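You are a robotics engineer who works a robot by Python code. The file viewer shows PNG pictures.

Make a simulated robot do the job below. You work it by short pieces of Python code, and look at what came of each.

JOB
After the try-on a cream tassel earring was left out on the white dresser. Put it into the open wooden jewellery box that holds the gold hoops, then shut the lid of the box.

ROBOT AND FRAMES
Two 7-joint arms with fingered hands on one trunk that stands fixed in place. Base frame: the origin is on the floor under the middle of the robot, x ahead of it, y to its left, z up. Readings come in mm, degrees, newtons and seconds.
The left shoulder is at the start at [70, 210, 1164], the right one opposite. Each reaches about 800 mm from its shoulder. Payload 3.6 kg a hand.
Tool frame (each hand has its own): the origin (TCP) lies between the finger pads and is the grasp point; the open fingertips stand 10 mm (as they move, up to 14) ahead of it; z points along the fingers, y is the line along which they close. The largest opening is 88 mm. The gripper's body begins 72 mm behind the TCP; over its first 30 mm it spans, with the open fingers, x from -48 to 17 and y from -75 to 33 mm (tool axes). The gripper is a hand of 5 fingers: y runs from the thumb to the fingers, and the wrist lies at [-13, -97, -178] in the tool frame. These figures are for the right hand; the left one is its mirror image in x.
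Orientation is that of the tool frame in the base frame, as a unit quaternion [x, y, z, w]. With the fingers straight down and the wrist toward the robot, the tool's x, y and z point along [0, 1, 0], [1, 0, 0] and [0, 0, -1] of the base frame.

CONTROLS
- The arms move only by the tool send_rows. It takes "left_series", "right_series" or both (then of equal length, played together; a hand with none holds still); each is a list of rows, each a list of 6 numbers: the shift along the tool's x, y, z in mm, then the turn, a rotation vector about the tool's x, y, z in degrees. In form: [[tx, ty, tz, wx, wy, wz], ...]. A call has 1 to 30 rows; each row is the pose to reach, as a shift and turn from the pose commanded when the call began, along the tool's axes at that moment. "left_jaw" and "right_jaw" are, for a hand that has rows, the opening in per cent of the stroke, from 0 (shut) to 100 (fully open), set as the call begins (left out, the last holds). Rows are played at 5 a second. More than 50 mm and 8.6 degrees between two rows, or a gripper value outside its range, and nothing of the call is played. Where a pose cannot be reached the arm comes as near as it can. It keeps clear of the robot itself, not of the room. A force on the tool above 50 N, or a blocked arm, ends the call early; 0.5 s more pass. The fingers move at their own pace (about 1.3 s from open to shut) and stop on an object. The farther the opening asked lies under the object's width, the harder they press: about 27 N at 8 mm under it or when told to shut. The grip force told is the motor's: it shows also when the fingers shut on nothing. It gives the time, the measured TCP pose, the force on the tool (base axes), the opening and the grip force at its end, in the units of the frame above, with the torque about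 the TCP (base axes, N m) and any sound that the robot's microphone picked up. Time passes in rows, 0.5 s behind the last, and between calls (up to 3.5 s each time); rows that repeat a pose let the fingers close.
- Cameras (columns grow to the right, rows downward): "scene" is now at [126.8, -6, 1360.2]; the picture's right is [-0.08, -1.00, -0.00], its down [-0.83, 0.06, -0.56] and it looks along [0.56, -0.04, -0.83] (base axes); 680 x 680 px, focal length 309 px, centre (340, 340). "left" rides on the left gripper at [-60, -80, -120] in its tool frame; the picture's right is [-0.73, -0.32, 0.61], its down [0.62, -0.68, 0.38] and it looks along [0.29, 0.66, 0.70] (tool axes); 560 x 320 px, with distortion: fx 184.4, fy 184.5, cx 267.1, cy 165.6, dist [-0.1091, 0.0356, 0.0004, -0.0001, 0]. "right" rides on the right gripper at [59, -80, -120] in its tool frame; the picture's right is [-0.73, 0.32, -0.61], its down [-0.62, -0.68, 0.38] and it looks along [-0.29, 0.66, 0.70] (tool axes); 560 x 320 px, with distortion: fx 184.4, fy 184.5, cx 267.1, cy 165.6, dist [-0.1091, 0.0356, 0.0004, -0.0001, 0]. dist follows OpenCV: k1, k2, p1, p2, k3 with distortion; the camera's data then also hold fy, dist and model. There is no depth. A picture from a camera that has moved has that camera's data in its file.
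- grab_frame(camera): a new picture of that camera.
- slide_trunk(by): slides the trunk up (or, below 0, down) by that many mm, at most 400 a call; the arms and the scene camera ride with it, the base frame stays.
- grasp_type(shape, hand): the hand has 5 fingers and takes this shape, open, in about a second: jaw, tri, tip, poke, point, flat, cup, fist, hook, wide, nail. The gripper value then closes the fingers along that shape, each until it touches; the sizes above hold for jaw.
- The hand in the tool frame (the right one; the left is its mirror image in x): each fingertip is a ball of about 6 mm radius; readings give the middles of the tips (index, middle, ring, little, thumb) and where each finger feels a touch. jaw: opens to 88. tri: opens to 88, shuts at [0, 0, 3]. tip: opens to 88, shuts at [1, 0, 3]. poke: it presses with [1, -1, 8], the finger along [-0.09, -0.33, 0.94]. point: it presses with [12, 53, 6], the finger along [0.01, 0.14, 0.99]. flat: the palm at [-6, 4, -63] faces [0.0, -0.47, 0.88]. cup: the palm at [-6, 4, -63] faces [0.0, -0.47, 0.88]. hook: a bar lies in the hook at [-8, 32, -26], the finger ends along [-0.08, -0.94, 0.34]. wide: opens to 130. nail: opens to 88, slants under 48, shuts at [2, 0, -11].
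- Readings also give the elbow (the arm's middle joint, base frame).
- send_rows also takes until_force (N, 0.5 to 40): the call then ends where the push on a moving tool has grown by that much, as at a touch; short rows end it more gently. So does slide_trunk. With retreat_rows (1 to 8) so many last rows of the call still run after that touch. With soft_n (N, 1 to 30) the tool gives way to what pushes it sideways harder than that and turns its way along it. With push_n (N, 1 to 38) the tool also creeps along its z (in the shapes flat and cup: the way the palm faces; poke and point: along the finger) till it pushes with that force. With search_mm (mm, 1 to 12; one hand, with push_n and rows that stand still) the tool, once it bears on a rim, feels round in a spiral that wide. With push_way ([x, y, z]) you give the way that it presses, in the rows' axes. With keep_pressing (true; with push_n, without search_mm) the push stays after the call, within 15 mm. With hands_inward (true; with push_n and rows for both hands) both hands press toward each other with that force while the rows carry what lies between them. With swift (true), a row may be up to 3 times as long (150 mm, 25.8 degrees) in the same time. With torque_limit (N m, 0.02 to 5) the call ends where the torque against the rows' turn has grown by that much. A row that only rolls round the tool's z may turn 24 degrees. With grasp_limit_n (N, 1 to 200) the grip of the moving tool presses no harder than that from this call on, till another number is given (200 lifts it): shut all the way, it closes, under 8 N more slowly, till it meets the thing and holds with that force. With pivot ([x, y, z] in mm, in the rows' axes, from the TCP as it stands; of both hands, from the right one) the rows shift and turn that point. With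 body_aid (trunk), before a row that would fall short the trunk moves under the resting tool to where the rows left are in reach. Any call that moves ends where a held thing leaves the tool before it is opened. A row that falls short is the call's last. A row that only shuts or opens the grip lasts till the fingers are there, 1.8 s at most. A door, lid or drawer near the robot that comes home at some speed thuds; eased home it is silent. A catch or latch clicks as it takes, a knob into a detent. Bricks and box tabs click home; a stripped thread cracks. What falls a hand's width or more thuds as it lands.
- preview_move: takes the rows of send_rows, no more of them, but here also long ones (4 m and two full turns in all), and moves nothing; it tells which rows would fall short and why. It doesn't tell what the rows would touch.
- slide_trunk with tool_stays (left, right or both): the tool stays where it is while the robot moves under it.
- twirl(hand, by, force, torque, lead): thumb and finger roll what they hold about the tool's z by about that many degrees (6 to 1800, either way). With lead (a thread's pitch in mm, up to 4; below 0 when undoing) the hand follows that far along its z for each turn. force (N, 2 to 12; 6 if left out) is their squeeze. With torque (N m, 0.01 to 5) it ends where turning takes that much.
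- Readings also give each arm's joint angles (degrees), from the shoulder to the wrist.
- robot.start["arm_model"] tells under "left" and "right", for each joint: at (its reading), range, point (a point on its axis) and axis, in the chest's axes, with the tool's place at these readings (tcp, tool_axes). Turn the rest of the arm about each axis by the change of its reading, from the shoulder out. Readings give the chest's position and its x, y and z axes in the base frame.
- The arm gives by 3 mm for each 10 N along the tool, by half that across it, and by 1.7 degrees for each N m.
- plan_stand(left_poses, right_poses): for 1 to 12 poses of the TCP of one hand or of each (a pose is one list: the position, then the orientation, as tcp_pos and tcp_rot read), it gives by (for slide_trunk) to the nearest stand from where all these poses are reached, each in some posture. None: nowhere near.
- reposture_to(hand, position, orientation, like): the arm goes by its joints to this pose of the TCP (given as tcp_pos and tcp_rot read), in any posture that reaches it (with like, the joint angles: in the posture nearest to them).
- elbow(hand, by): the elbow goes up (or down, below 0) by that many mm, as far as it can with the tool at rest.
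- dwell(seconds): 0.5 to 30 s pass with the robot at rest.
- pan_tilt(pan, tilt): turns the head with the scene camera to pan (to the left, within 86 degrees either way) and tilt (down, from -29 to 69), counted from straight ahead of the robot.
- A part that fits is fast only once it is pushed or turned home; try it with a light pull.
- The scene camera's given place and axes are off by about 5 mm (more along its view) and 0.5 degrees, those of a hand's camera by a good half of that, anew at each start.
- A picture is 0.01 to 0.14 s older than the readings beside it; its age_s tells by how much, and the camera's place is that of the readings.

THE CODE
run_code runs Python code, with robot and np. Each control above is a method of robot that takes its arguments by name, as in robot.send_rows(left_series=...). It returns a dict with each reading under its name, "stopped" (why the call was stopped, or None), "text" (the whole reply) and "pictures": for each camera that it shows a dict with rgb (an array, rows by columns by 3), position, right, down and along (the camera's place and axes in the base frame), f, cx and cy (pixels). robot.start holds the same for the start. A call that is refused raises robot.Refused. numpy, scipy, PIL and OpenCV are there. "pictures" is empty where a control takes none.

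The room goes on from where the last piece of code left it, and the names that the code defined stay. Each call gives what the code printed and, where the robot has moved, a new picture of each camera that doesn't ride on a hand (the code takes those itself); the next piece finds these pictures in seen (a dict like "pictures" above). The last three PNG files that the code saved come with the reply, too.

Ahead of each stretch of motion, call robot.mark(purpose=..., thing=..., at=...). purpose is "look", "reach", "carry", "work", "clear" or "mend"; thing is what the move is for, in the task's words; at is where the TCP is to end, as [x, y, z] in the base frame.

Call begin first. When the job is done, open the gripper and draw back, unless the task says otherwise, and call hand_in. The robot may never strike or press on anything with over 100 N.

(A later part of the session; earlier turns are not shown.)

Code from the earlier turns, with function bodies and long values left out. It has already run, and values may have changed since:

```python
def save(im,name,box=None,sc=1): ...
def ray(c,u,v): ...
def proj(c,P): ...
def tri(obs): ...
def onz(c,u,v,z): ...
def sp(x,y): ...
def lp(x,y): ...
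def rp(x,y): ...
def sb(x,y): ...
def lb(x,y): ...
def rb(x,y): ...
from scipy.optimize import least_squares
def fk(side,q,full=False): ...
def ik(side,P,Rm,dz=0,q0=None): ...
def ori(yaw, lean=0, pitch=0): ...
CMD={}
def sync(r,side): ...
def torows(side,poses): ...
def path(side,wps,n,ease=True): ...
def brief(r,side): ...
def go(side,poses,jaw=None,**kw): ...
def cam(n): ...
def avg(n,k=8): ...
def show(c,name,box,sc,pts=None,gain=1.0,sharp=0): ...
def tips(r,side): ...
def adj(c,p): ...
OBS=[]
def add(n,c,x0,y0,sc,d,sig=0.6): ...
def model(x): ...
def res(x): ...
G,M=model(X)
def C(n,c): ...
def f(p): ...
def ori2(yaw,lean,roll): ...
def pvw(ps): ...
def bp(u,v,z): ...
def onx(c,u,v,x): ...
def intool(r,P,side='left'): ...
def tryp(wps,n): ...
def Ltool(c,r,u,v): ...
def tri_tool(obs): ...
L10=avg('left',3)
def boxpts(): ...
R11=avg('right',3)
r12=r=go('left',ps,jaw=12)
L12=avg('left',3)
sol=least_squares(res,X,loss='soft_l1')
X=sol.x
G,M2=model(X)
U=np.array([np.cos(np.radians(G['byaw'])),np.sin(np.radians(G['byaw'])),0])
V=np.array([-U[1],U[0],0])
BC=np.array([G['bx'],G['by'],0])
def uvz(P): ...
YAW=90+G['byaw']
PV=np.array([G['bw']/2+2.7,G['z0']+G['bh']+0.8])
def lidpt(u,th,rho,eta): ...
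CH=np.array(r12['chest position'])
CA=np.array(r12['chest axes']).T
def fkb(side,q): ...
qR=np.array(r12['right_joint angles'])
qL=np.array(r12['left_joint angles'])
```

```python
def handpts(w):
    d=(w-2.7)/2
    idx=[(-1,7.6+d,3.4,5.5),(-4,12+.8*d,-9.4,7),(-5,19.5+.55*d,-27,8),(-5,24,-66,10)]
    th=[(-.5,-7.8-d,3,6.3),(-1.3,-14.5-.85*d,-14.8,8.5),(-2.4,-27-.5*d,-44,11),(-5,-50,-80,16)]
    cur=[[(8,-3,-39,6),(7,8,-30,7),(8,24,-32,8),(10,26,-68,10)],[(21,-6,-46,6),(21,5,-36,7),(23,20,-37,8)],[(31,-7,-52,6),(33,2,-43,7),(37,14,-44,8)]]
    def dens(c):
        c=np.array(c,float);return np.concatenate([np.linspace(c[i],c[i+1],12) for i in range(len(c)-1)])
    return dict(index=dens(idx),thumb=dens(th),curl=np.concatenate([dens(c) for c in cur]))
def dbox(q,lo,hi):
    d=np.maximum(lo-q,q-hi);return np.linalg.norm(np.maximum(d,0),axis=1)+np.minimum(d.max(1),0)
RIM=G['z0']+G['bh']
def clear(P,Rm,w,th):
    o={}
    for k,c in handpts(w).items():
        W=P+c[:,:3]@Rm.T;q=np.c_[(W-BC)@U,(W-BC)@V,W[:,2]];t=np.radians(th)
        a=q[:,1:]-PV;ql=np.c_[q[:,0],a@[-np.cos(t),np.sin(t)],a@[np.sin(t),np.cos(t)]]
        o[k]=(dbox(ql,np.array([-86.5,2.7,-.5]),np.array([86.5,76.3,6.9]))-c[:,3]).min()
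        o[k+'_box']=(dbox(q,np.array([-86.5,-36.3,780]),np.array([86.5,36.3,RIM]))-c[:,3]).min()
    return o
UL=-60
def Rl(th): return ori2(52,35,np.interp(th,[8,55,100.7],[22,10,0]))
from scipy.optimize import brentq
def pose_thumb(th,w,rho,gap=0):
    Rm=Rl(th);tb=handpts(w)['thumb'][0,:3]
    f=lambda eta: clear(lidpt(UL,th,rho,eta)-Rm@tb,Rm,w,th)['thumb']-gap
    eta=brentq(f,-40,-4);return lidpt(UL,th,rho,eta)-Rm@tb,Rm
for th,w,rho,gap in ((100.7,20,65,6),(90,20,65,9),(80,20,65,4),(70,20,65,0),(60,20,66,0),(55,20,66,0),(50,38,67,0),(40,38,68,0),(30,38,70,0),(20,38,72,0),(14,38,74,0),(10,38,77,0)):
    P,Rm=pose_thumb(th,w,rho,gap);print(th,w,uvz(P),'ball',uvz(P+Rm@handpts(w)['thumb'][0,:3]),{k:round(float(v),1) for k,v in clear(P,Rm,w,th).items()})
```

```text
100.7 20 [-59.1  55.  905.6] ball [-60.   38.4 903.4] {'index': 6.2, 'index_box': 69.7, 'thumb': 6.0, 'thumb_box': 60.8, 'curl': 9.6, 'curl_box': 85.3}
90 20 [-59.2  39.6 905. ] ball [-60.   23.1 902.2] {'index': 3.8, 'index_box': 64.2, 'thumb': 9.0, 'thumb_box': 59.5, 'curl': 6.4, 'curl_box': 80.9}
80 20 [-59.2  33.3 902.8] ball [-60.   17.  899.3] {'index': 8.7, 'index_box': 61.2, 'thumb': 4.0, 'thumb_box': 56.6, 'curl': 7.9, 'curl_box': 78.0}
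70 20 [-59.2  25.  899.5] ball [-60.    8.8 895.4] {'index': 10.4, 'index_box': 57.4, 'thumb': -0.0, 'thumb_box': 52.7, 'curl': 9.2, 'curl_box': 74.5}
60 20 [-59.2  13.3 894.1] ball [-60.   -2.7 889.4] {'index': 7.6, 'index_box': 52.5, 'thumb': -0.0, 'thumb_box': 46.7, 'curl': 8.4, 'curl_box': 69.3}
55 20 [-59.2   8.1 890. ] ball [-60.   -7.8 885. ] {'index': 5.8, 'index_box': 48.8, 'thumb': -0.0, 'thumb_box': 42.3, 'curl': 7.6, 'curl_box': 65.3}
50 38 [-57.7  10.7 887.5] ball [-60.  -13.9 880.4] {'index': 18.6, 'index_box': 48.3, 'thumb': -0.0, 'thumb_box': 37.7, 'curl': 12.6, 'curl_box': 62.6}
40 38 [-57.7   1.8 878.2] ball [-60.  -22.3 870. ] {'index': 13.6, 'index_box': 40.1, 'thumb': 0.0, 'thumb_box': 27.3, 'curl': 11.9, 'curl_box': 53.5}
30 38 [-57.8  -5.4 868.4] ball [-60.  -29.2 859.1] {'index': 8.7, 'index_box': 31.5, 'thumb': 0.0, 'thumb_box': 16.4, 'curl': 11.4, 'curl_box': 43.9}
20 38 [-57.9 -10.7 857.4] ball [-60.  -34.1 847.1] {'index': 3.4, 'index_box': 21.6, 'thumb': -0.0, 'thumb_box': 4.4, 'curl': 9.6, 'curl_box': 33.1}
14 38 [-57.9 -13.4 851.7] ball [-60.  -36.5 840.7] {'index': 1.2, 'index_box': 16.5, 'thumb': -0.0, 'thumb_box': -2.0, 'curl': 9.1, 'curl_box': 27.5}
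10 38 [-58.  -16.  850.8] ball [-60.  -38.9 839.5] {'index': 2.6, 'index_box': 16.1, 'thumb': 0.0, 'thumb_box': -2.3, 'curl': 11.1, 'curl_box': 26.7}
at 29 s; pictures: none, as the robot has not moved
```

```python
W2=42
def pose_ball(v,z,roll,w=W2):
    Rm=ori2(52,35,roll);return bp(UL,v,z)-Rm@handpts(w)['thumb'][0,:3],Rm
FIN=[(-14,880.5,12),(-22.5,871,15),(-29.5,861.5,17),(-35,853,19),(-38.5,848,20),(-41,845,21),(-43,843,22),(-44.5,841.8,22),(-46,841,22),(-48,841,22),(-52,842,22)]
for v,z,ro in FIN:
    P,Rm=pose_ball(v,z,ro)
    th=[t for t in np.arange(75,-.1,-.25) if clear(P,Rm,W2,t)['thumb']<0];th=th[0] if th else 0
    print(v,z,'lid',th,{k:round(float(x),1) for k,x in clear(P,Rm,W2,th).items()})
Pst,Rst=pose_thumb(100.7,20,65,6)
ps1=path('left',[(bp(-38,8,917),ori2(53,34,0)),(bp(-55,38,933),Rst),(bp(-59,57.5,924),Rst),(Pst,Rst)],14)
for P,Rm in ps1: print(uvz(P),{k:round(float(x),1) for k,x in clear(P,Rm,20,100.7).items() if 'box' not in k})
arcA=[pose_thumb(th,20,rho,g) for th,rho,g in ((98,65,10),(94,65,11),(90,65,10),(85,65,8),(80,65,5),(75,65,2),(70,65,0),(65,65.5,0),(60,66,0),(57,66,0))]
arcB=[pose_ball(*f) for f in FIN]
print(pvw(ps1[1::2]+arcA+arcB))
```

```text
-14 880.5 lid 49.75 {'index': 22.6, 'index_box': 50.0, 'thumb': -0.3, 'thumb_box': 37.8, 'curl': 14.4, 'curl_box': 63.5}
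-22.5 871 lid 40.0 {'index': 18.2, 'index_box': 43.2, 'thumb': -0.1, 'thumb_box': 28.3, 'curl': 13.9, 'curl_box': 55.5}
-29.5 861.5 lid 30.5 {'index': 13.6, 'index_box': 35.6, 'thumb': -0.1, 'thumb_box': 18.8, 'curl': 14.0, 'curl_box': 47.0}
-35 853 lid 21.5 {'index': 10.4, 'index_box': 28.9, 'thumb': -0.0, 'thumb_box': 10.3, 'curl': 14.0, 'curl_box': 39.5}
-38.5 848 lid 15.0 {'index': 9.1, 'index_box': 24.8, 'thumb': -0.1, 'thumb_box': 5.5, 'curl': 14.7, 'curl_box': 35.0}
-41 845 lid 10.0 {'index': 9.4, 'index_box': 22.7, 'thumb': -0.2, 'thumb_box': 3.5, 'curl': 16.3, 'curl_box': 32.5}
-43 843 lid 6.0 {'index': 10.4, 'index_box': 21.6, 'thumb': -0.1, 'thumb_box': 3.1, 'curl': 18.1, 'curl_box': 31.0}
-44.5 841.8 lid 0 {'index': 12.7, 'index_box': 20.4, 'thumb': 0.8, 'thumb_box': 3.5, 'curl': 22.4, 'curl_box': 29.8}
-46 841 lid 0 {'index': 11.9, 'index_box': 19.6, 'thumb': 2.3, 'thumb_box': 4.4, 'curl': 21.6, 'curl_box': 29.0}
-48 841 lid 0 {'index': 11.9, 'index_box': 19.6, 'thumb': 4.3, 'thumb_box': 6.3, 'curl': 21.6, 'curl_box': 29.0}
-52 842 lid 0 {'index': 12.9, 'index_box': 20.6, 'thumb': 8.3, 'thumb_box': 10.4, 'curl': 22.6, 'curl_box': 30.0}
[-23.4  -0.  884.7] {'index': 18.7, 'thumb': 56.1, 'curl': 17.0}
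[-26.   -0.  891.3] {'index': 19.8, 'thumb': 57.4, 'curl': 17.9}
[-29.3   0.9 899.2] {'index': 21.1, 'thumb': 58.0, 'curl': 18.6}
[-33.2   3.  907.4] {'index': 22.6, 'thumb': 57.4, 'curl': 19.5}
[-36.9   6.6 914.9] {'index': 22.8, 'thumb': 55.3, 'curl': 20.6}
[-40.6  12.1 921.3] {'index': 20.2, 'thumb': 51.1, 'curl': 22.2}
[-45.7  21.  927.5] {'index': 15.2, 'thumb': 43.7, 'curl': 25.0}
[-51.3  31.1 931.9] {'index': 12.9, 'thumb': 35.6, 'curl': 29.1}
[-56.1  40.6 932.8] {'index': 13.1, 'thumb': 27.7, 'curl': 31.2}
[-58.5  52.2 929. ] {'index': 12.3, 'thumb': 16.1, 'curl': 29.7}
[-59.   57.5 923.7] {'index': 11.4, 'thumb': 8.6, 'curl': 25.9}
[-59.   57.3 917.4] {'index': 8.1, 'thumb': 5.9, 'curl': 20.1}
[-59.1  56.3 910.6] {'index': 6.7, 'thumb': 5.6, 'curl': 14.0}
[-59.1  55.  905.6] {'index': 6.2, 'thumb': 6.0, 'curl': 9.6}
every row is in reach
at 29 s; pictures: scene
```

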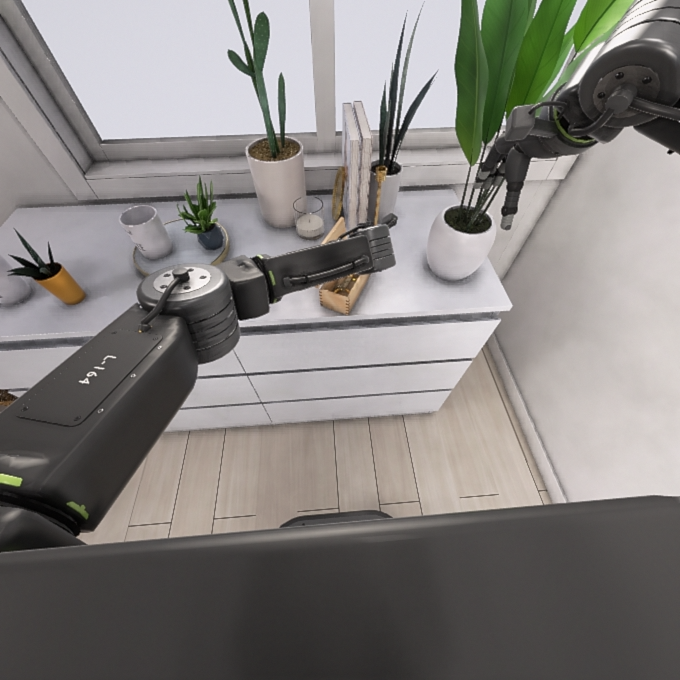

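```python
robot.mark(purpose='reach',thing='lid of the jewellery box',at=[round(float(x)) for x in Pst])
r13=r=go('left',ps1,jaw=23)
T13=tips(r,'left');print(uvz(r['left_tcp_pos']),uvz(T13[0]),uvz(T13[4]))
L13=avg('left',3);R13=avg('right',3);S13=avg('scene',3)
def lidpts(th): return np.array([lidpt(u,th,76.3,e) for u in (-86.5,-60,-30,0,86.5) for e in (-.5,6.9)])
show(L13,'l.png',(190,90,450,320),5,proj(C('L',L13),np.r_[lidpts(100.7),boxpts()[:8],T13[[0,4]]]),1.3,1.0)
show(R13,'r.png',(50,20,230,180),6,proj(C('R',R13),np.r_[lidpts(100.7),T13[[0,4]]]),1.3,.5)
```

```text
t 33.4 stopped None
  tcp_pos [655.0, 4.0, 903.3]
  tcp_rot [0.31, 0.902, -0.097, 0.285]
  ft_force [-0.5, 0.7, -0.4]
  torque [0.01, 0.01, 0.0]
  opening 17.3
  finger_force 0.1
  fingertips [[0.5, 16.6, 3.8], [6.8, -2.9, -39.0], [20.9, -5.9, -47.2], [31.3, -7.8, -51.8], [0.0, -17.5, 3.1]]
  joint angles [81.7, 12.7, -100.1, 79.6, 33.1, -76.3, 145.1]
[-59.5  55.5 903.3] [-54.8  71.6 899.9] [-60.9  38.  900.7]
at 33 s; pictures: scene, l.png, r.png
```

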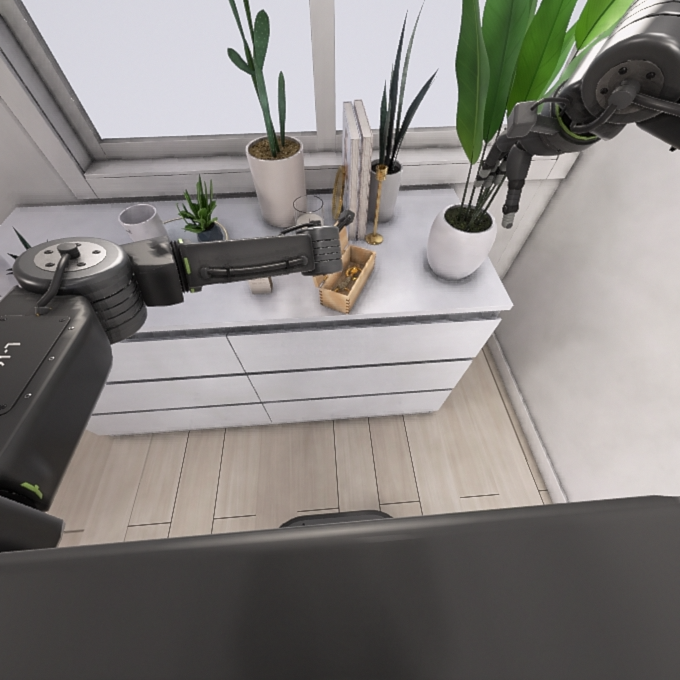

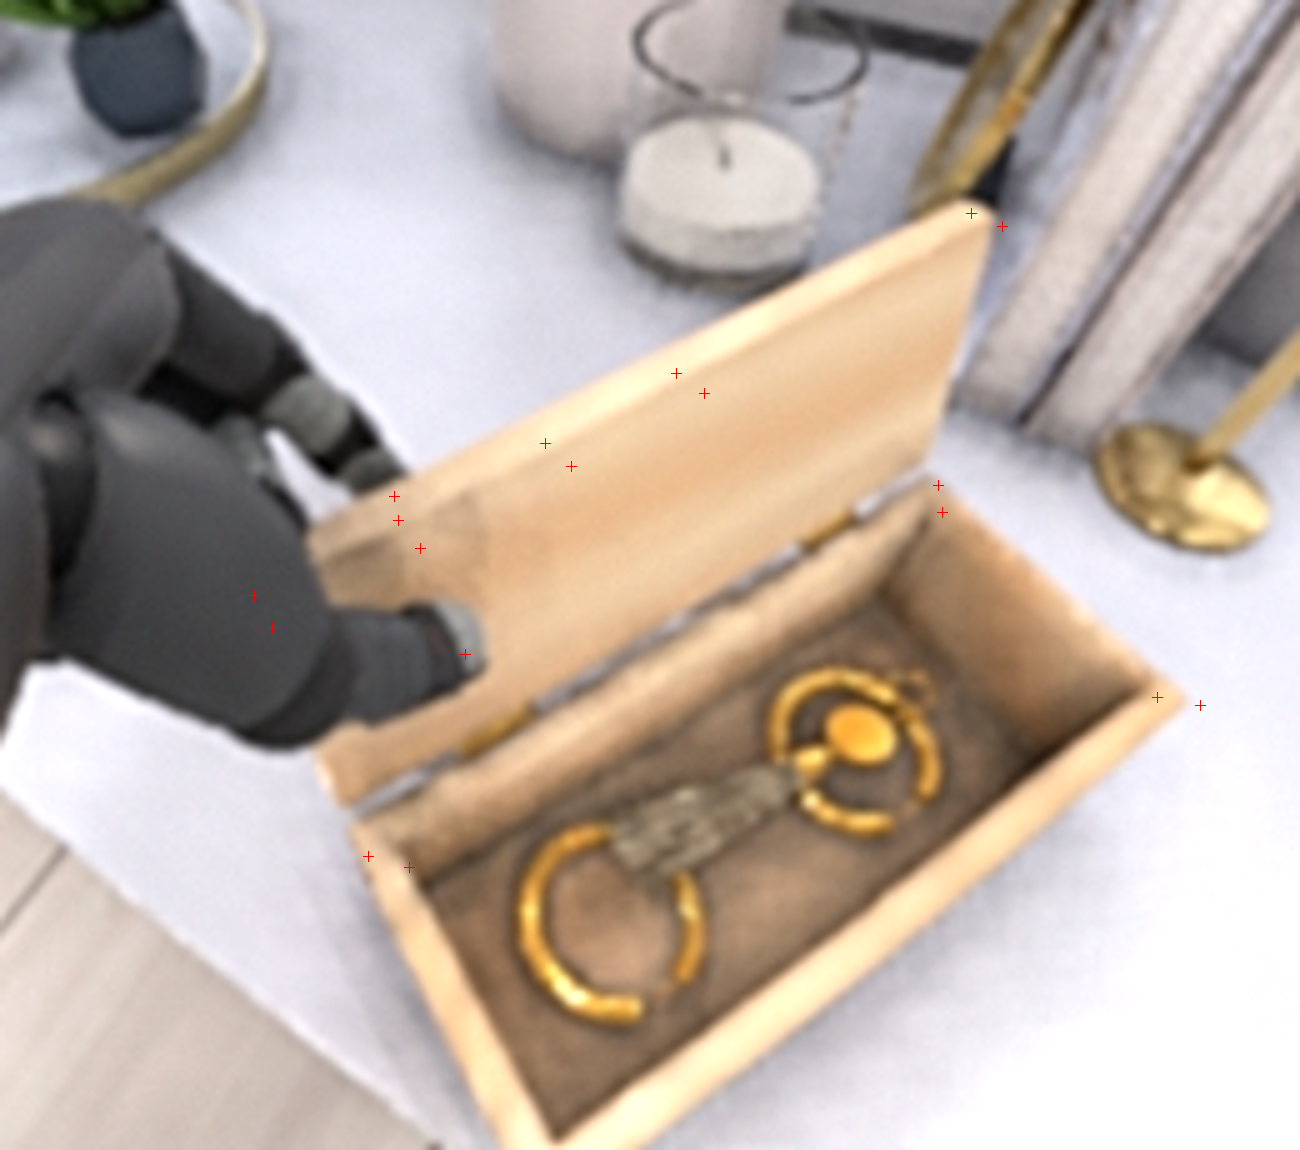

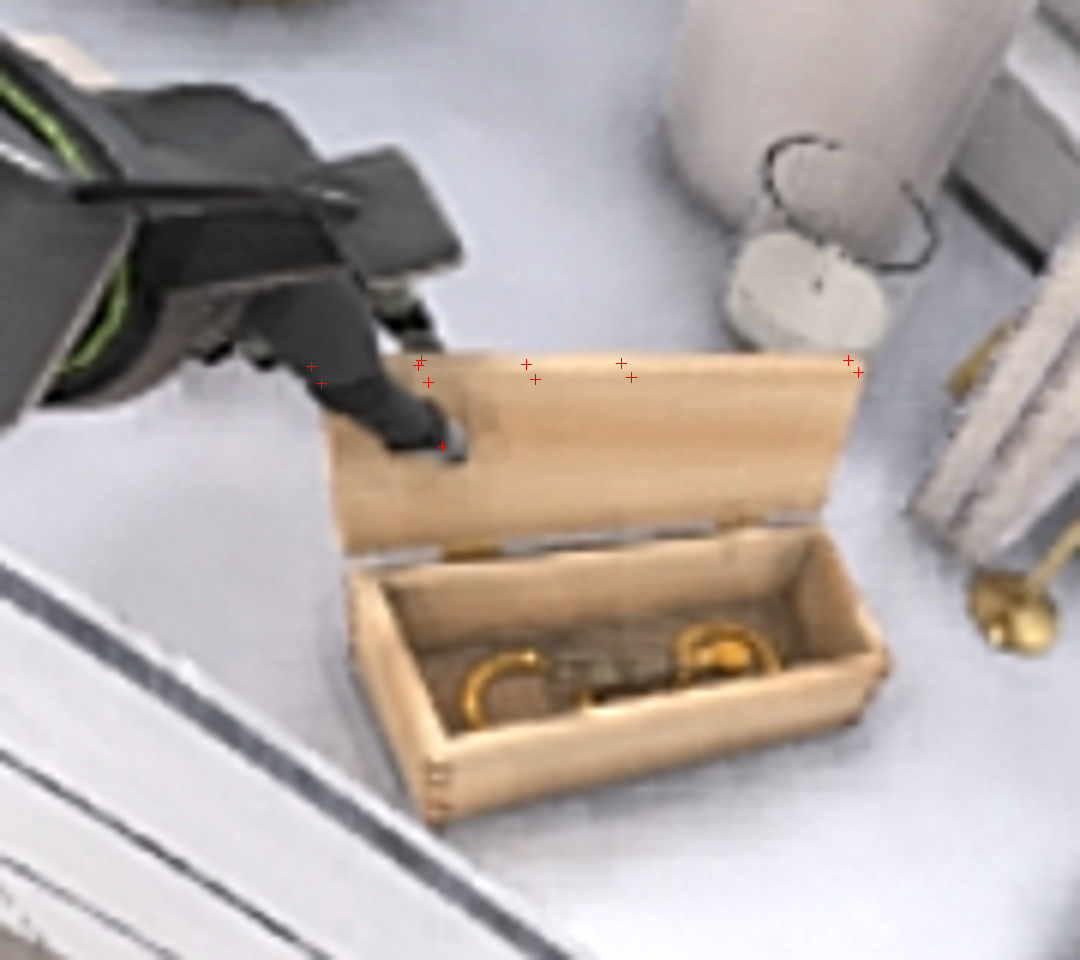

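```python
show(S13,'z.png',(300,205,390,325),9,proj(C('S',S13),boxpts()[:8]),1.1,.4)
show(L13,'l.png',(230,110,450,320),5,None,1.1,.8)
show(R13,'r.png',(90,65,215,170),9,proj(C('R',R13),boxpts()[:8]),1.1,.4)
```

```text
at 33 s; pictures: z.png, l.png, r.png
```

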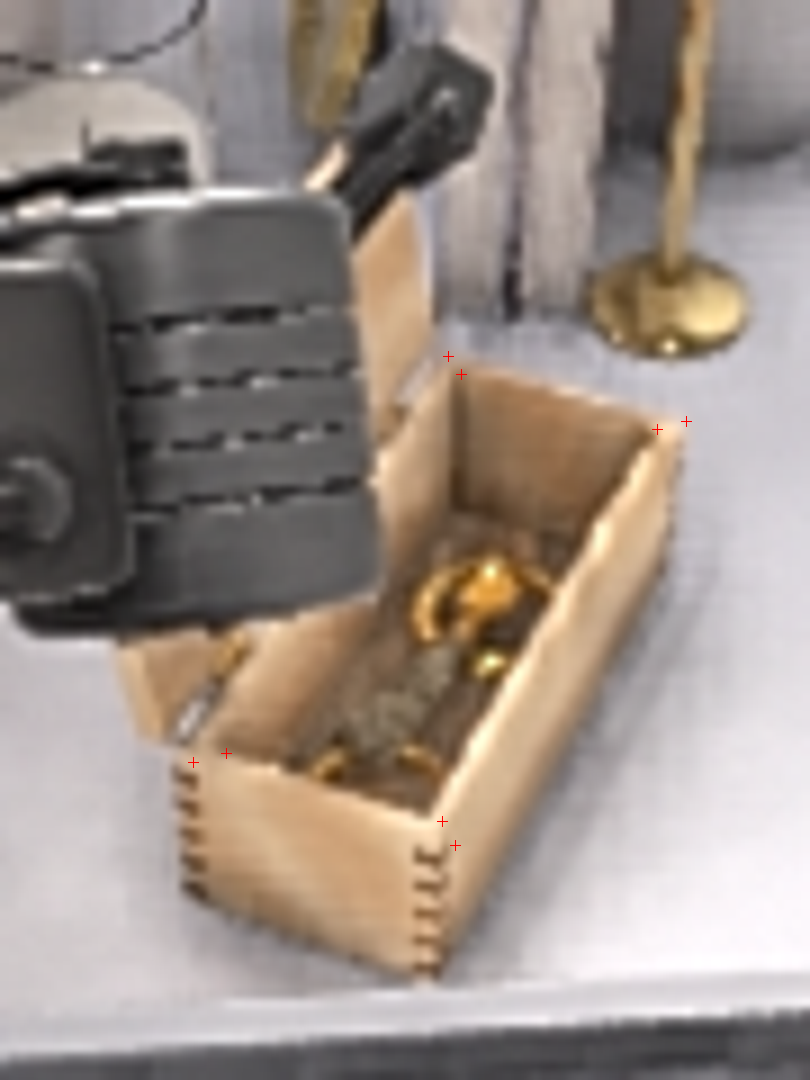

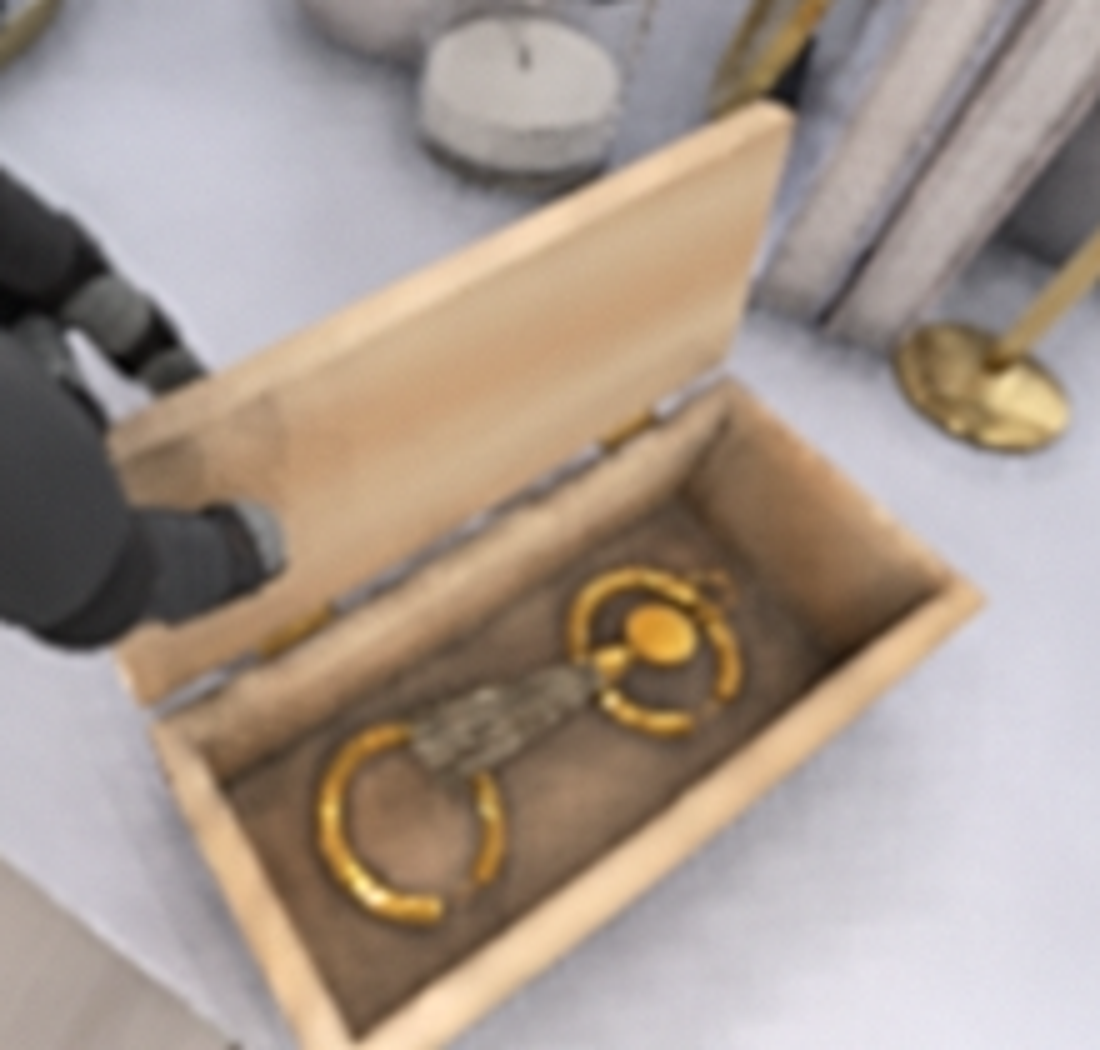

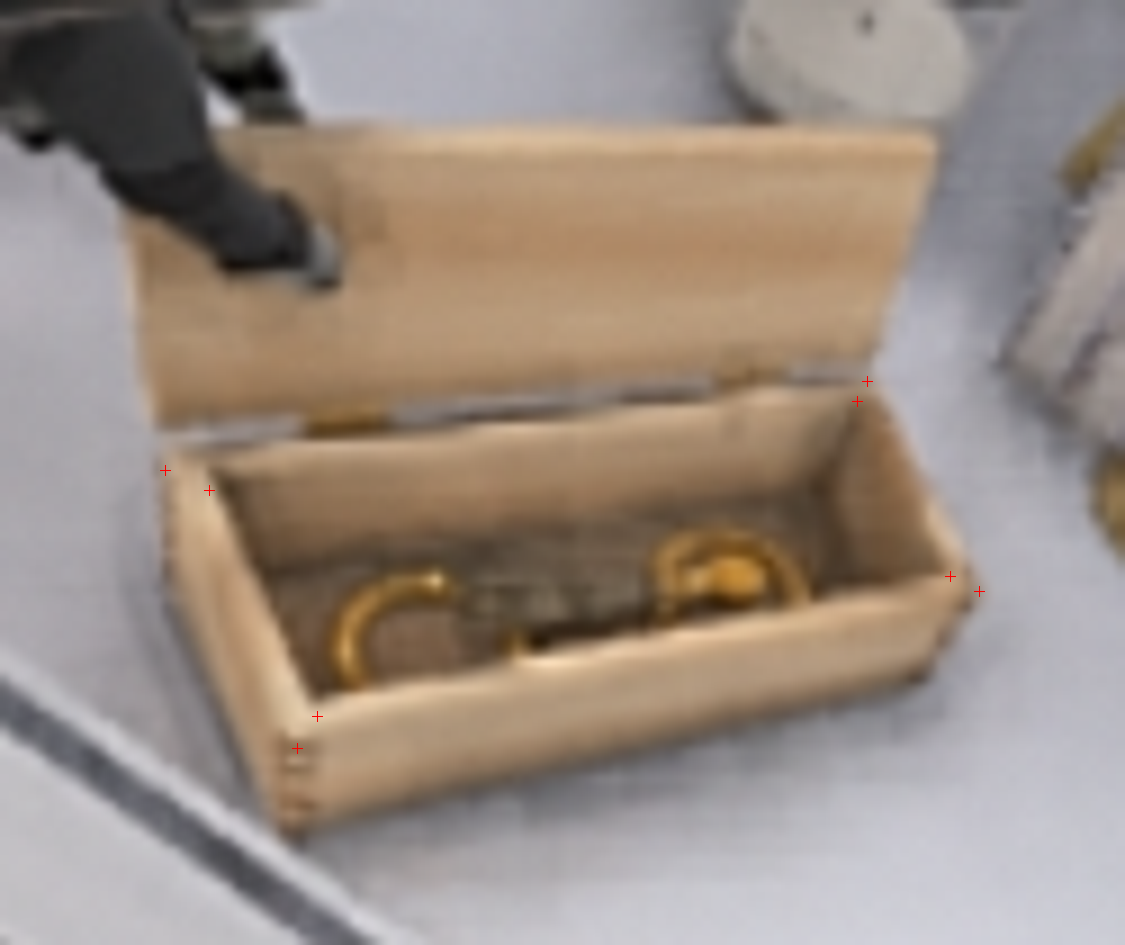

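```python
OBS[:]=[o for o in OBS if o[1] is not L12]
X=least_squares(res,X,loss='soft_l1').x;G0,_=model(X);print({k:round(float(v),1) for k,v in G0.items()})
O2=[]
def add2(n,c,x0,y0,sc,d,sig):
    for k,v in d.items():O2.append((n,c,x0+v[0]/sc,y0+v[1]/sc,k,sig))
add2('S',S13,300,205,9,dict(bNR=(435,833),bNL=(175,752),bFR=(683,420),bnr=(428,983),bnl=(185,900)),.7)
add2('R',R13,90,65,9,dict(bNR=(295,733),bNL=(163,452),bFR=(975,580),bFL=(872,385),bnr=(295,838),lFo=(930,125)),.7)
add2('L',L13,230,110,5,dict(bFR=(988,598),bNL=(152,725),bFL=(727,375),lFi=(795,120),lFo=(765,97)),.8)
add2('L',L12,160,60,4,dict(bFR=(896,562),bNR=(268,895),lFi=(716,145),lFo=(697,132),bFL=(720,388),bnr=(338,920)),1.2)
def res2(p):
    x=X.copy();x[25:28]=p[:3];g,Mx=model(x);o=[]
    for n,c,u,v,k,sg in O2:
        cc=dict(C(n,c))
        if c is L13: cc['position']=cc['position']+p[3:6]
        if c is L12: cc['position']=cc['position']+p[6:9]
        o+=list((proj(cc,Mx[k])[0]-[u,v])/sg)
    return np.r_[o,p[3:]/1.2]
s2=least_squares(res2,np.r_[X[25:28],np.zeros(6)]);print(s2.x,np.sqrt(np.mean(s2.fun**2)))
X2=X.copy();X2[25:28]=s2.x[:3];G,M2=model(X2);M.update(M2)
U=np.array([np.cos(np.radians(G['byaw'])),np.sin(np.radians(G['byaw'])),0]);V=np.array([-U[1],U[0],0]);BC=np.array([G['bx'],G['by'],0])
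RIM=G['z0']+G['bh'];PV=np.array([G['bw']/2+2.7,RIM+0.8]);print(RIM,PV,uvz(M['lNi']))
print('now',uvz(r13['left_tcp_pos']),uvz(CMD['left'][0]),clear(np.array(r13['left_tcp_pos']),Rst,21,100.7))
arcA=[pose_thumb(th,21,rho,g) for th,rho,g in ((99,65.5,11),(96,66,12),(92,66,12),(87,66,10),(82,66,7),(77,66,4),(72,66,1.5),(67,66,0),(62,66,0),(58,66,0))]
for P,Rm in arcA:print(uvz(P))
print(pvw(arcA))
```

```text
{'z0': 782.4, 'kx': 690.6, 'ky': 149.8, 'kyaw': -0.4, 'kw': 48.9, 'kd': 31.9, 'kh': 74.8, 'bx': 682.2, 'by': -73.2, 'byaw': -27.6, 'bl': 173.2, 'bw': 72.8, 'bh': 53.9, 'lang': 100.7, 'lw': 73.4, 'lt': 7.3, 'hv': 2.2, 'hz': 4.2}
[684.4 -70.6 -28.8   0.4  -2.2  -0.4   0.7  -0.2   0.6] 0.823542577037935
836.2835878154601 [ 39.1 837.1] [-86.6  52.3 912.7]
now [-61.7  51.2 903.3] [-61.3  50.7 905.6] {'index': np.float64(3.102548402305904), 'index_box': np.float64(66.34265633270918), 'thumb': np.float64(9.96880653311629), 'thumb_box': np.float64(58.54574426984841), 'curl': np.float64(6.367419151713648), 'curl_box': np.float64(82.12635949227304)}
[-59.4  48.8 906.8]
[-59.4  44.3 907.2]
[-59.4  39.6 906.4]
[-59.4  35.8 905.2]
[-59.4  33.1 903.9]
[-59.4  30.2 902.6]
[-59.4  26.5 901. ]
[-59.4  22.  898.8]
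[-59.5  16.3 895.5]
[-59.5  12.  892.5]
every row is in reach
at 33 s; pictures: scene
```

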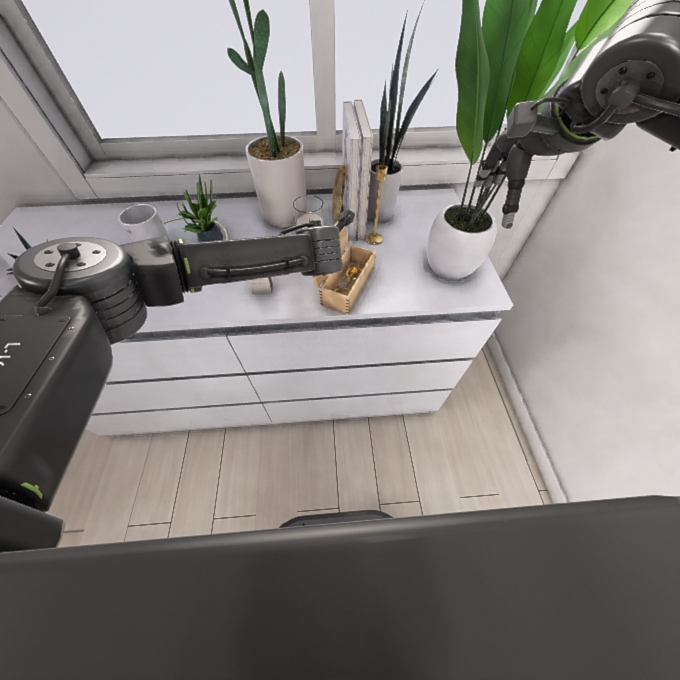

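```python
robot.mark(purpose='work',thing='lid of the jewellery box',at=[round(float(x)) for x in arcA[-1][0]])
r14=r=go('left',arcA,until_force=4)
print(uvz(r['left_tcp_pos']))
L14=avg('left',3);R14=avg('right',3)
show(L14,'l.png',(190,90,450,320),5,proj(C('L',L14),np.r_[lidpts(58),boxpts()[:8]]),1.2,1.0)
show(R14,'r.png',(50,20,230,180),6,proj(C('R',R14),np.r_[lidpts(58),boxpts()[:8]]),1.2,.5)
```

```text
t 35.3 stopped stopped in row 7 (left hand): the force on the tool changed by as much as was asked; the commanded pose now lies on the row's line, as far along as the tool got
  tcp_pos [647.9, -12.1, 904.1]
  tcp_rot [0.32, 0.898, -0.061, 0.296]
  ft_force [0.7, 0.3, 2.5]
  torque [0.07, 0.05, -0.04]
  opening 17.5
  finger_force 0.1
  fingertips [[0.5, 16.6, 3.8], [6.6, -3.4, -39.6], [20.9, -5.9, -47.2], [31.3, -7.8, -51.8], [0.0, -17.5, 3.1]]
  joint angles [81.3, 9.2, -101.5, 78.8, 29.9, -80.1, 146.2]
  left_touch [None, [12.6, 6.4, -20.8], None, None, None]
[-60.1  33.7 904.1]
at 35 s; pictures: scene, l.png, r.png
```

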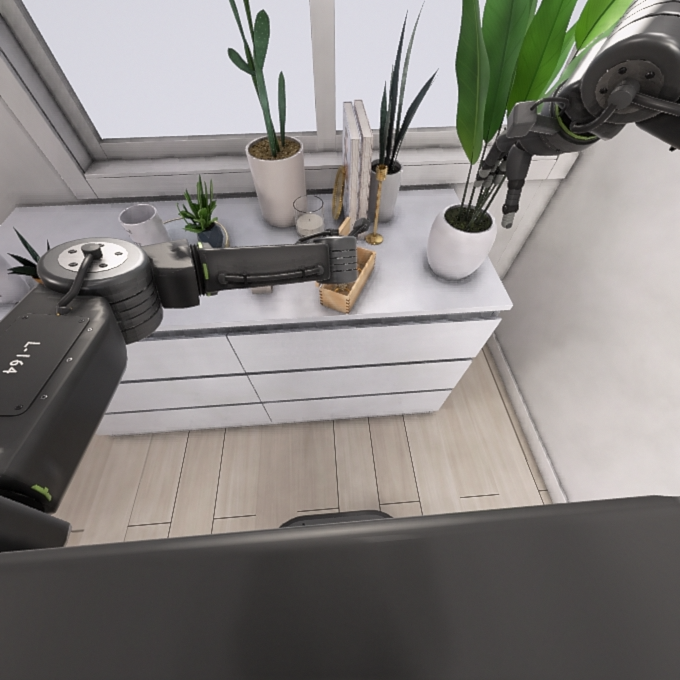

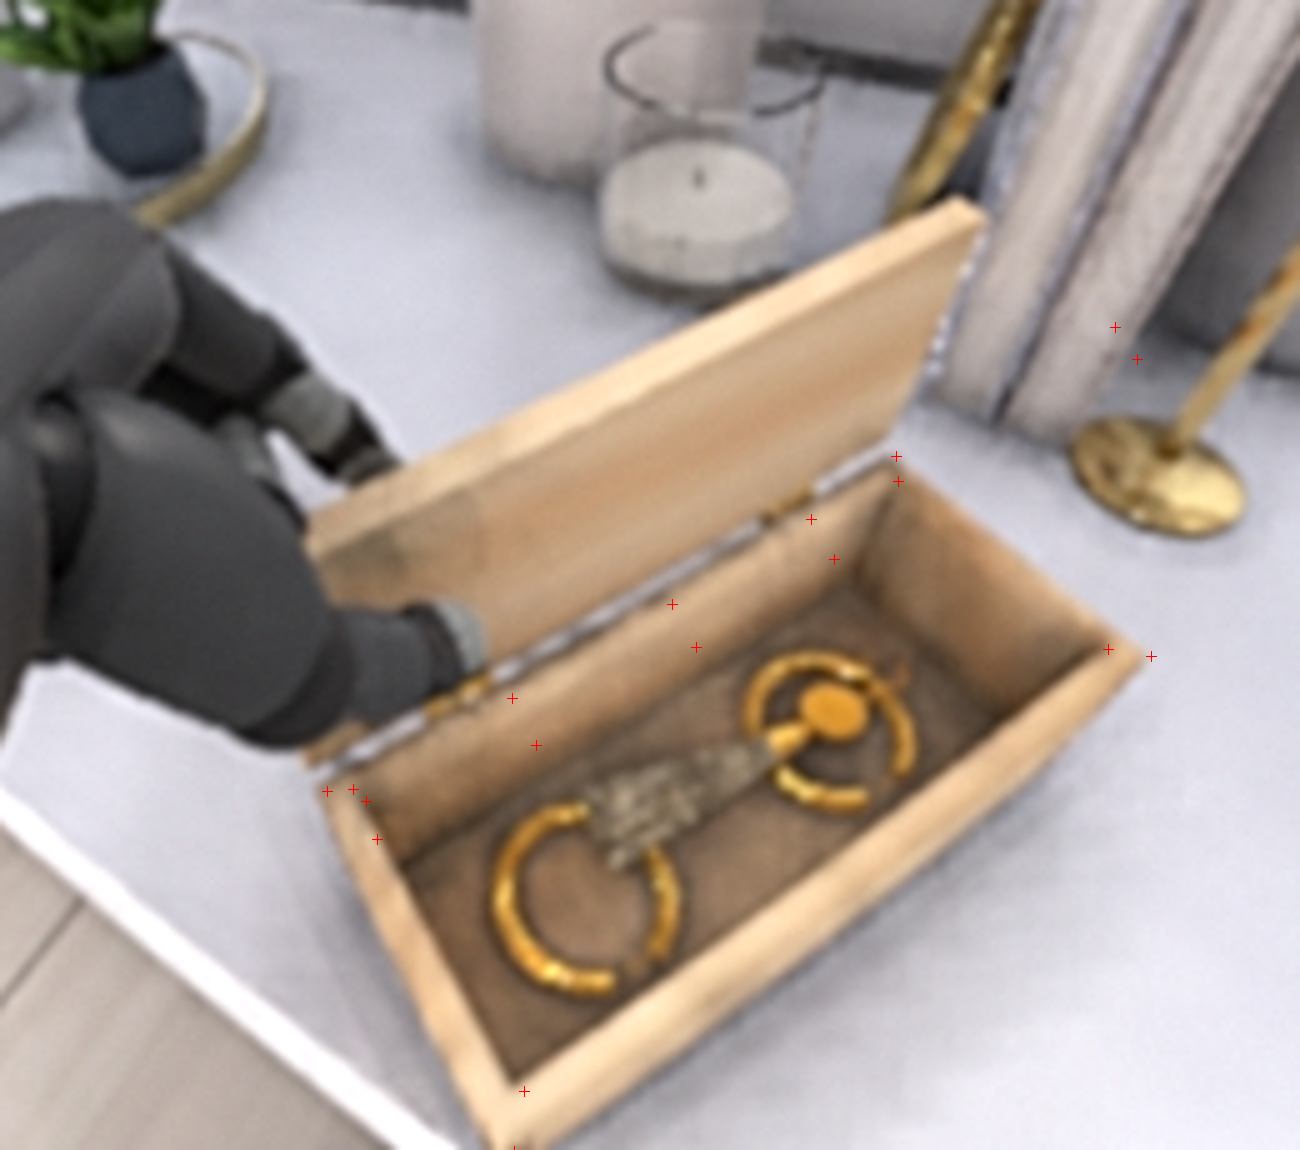

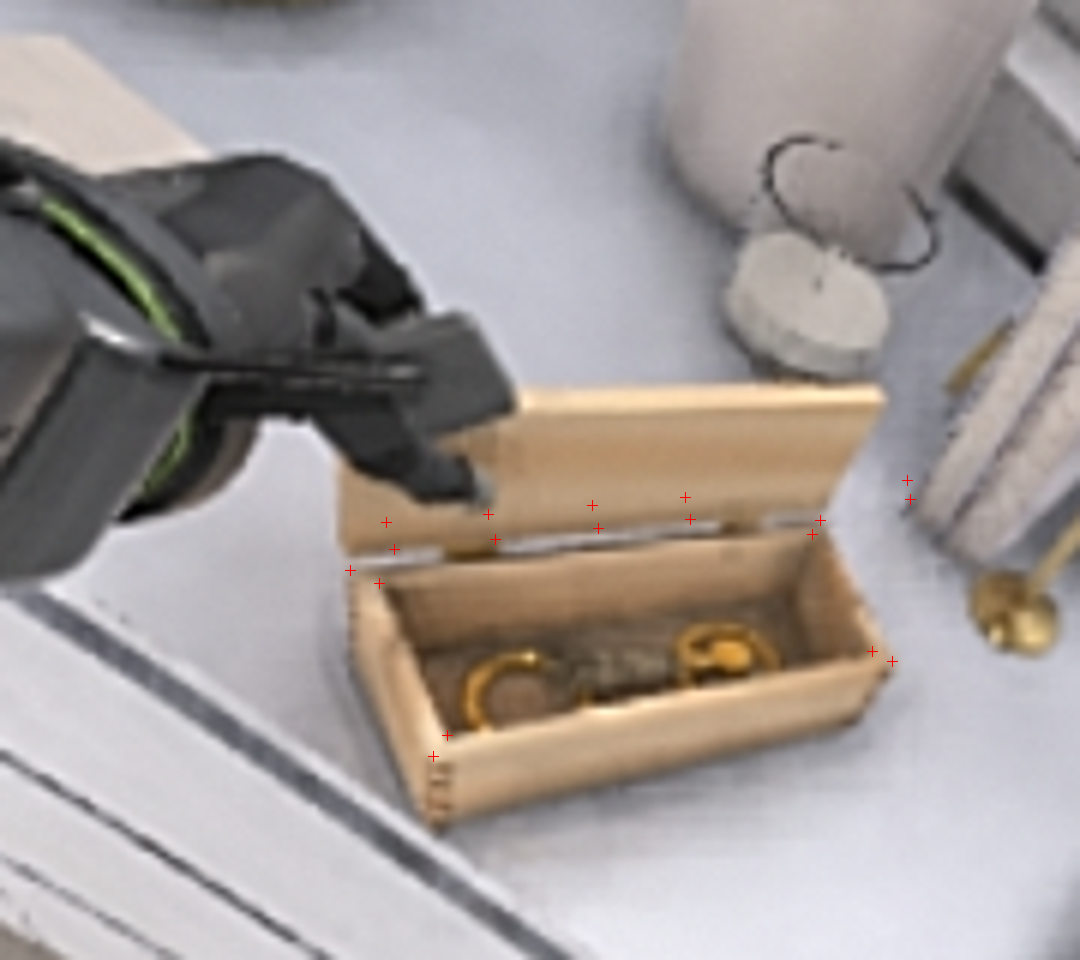

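```python
_hp=handpts
def handpts(w):
    o=_hp(w)
    ex=np.concatenate([np.linspace((7,-3,-39,6),(8.6,6.4,-26.5,7),8),np.linspace((8.6,6.4,-26.5,7),(9,22,-30,8),8),np.linspace((21,-6,-46,6),(22,3,-33,7),8),np.linspace((22,3,-33,7),(23,19,-35,8),8)])
    o['curl']=np.r_[o['curl'],ex];return o
Pn,Rn=CMD['left'];print(clear(Pn,Rn,21,87))
UL=-73
arcA=[(Pn+[0,0,2.5]-0.5*U,Rn),(Pn+[0,0,4]-5*U,Rn)]
for th,rho,g,uu in ((83,69,7.5,-70),(78,69,5,-73),(73,69,2,-73),(68,69,0,-73),(63,69,0,-73),(59,69,0,-73),(57,69,0,-73)):
    UL=uu;arcA.append(pose_thumb(th,21,rho,g));P,Rm=arcA[-1];print(th,uvz(P),{k:round(float(x),1) for k,x in clear(P,Rm,21,th).items() if 'box' not in k})
FIN=[(-14,882,12),(-22.5,872,15),(-29.5,862,17),(-35,853.5,19),(-38.5,848.5,20),(-41,845.5,21),(-43,843.5,22),(-44.5,842.3,22),(-46,841.5,22),(-48,841.5,22),(-52,842.5,22)]
arcB=[pose_ball(*f) for f in FIN]
print(pvw(arcA+arcB))
```

```text
{'index': np.float64(1.856487341061575), 'index_box': np.float64(62.81807951730106), 'thumb': np.float64(12.116973567921836), 'thumb_box': np.float64(57.99580179060543), 'curl': np.float64(0.725175280619152), 'curl_box': np.float64(76.20916454902444)}
83 [-69.4  33.4 907.1] {'index': 6.4, 'thumb': 7.5, 'curl': 5.6}
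78 [-72.4  29.9 905.7] {'index': 8.6, 'thumb': 5.0, 'curl': 7.7}
73 [-72.4  26.6 904.2] {'index': 10.7, 'thumb': 2.0, 'curl': 9.4}
68 [-72.4  22.5 902.3] {'index': 11.6, 'thumb': 0.0, 'curl': 10.8}
63 [-72.5  16.7 899.2] {'index': 10.4, 'thumb': 0.0, 'curl': 10.6}
59 [-72.5  12.2 896.3] {'index': 9.2, 'thumb': -0.0, 'curl': 10.4}
57 [-72.5  10.1 894.8] {'index': 8.6, 'thumb': 0.0, 'curl': 10.3}
every row is in reach
at 35 s; pictures: scene
```

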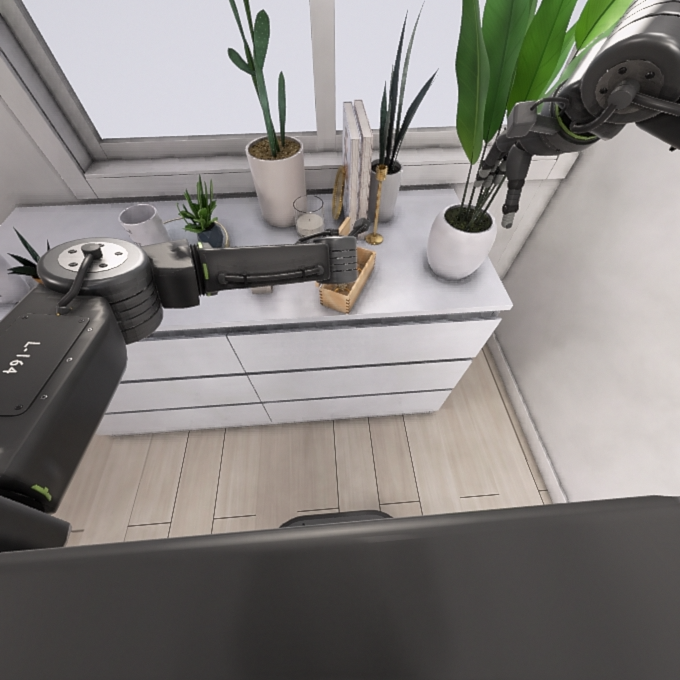

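```python
robot.mark(purpose='work',thing='lid of the jewellery box',at=[round(float(x)) for x in arcA[-1][0]])
r15=r=go('left',arcA,until_force=4.5)
print(uvz(r['left_tcp_pos']),uvz(CMD['left'][0]))
L15=avg('left',3);R15=avg('right',3)
show(L15,'l.png',(190,90,450,320),5,proj(C('L',L15),np.r_[lidpts(57),boxpts()[:8]]),1.2,1.0)
show(R15,'r.png',(50,20,230,180),6,proj(C('R',R15),np.r_[lidpts(57),boxpts()[:8]]),1.2,.5)
```

```text
t 37.7 stopped None
  tcp_pos [625.7, -26.2, 892.9]
  tcp_rot [0.335, 0.889, -0.017, 0.312]
  ft_force [-0.4, -0.3, 0.3]
  torque [0.02, -0.01, 0.02]
  opening 18.2
  finger_force 0.0
  fingertips [[0.5, 16.6, 3.8], [8.6, -3.7, -39.7], [20.9, -5.9, -47.2], [31.3, -7.8, -51.8], [0.0, -17.5, 3.1]]
  joint angles [89.1, 2.8, -116.8, 81.3, 35.2, -81.4, 158.5]
[-72.8  10.6 892.9] [-72.5  10.1 894.8]
at 38 s; pictures: scene, l.png, r.png
```

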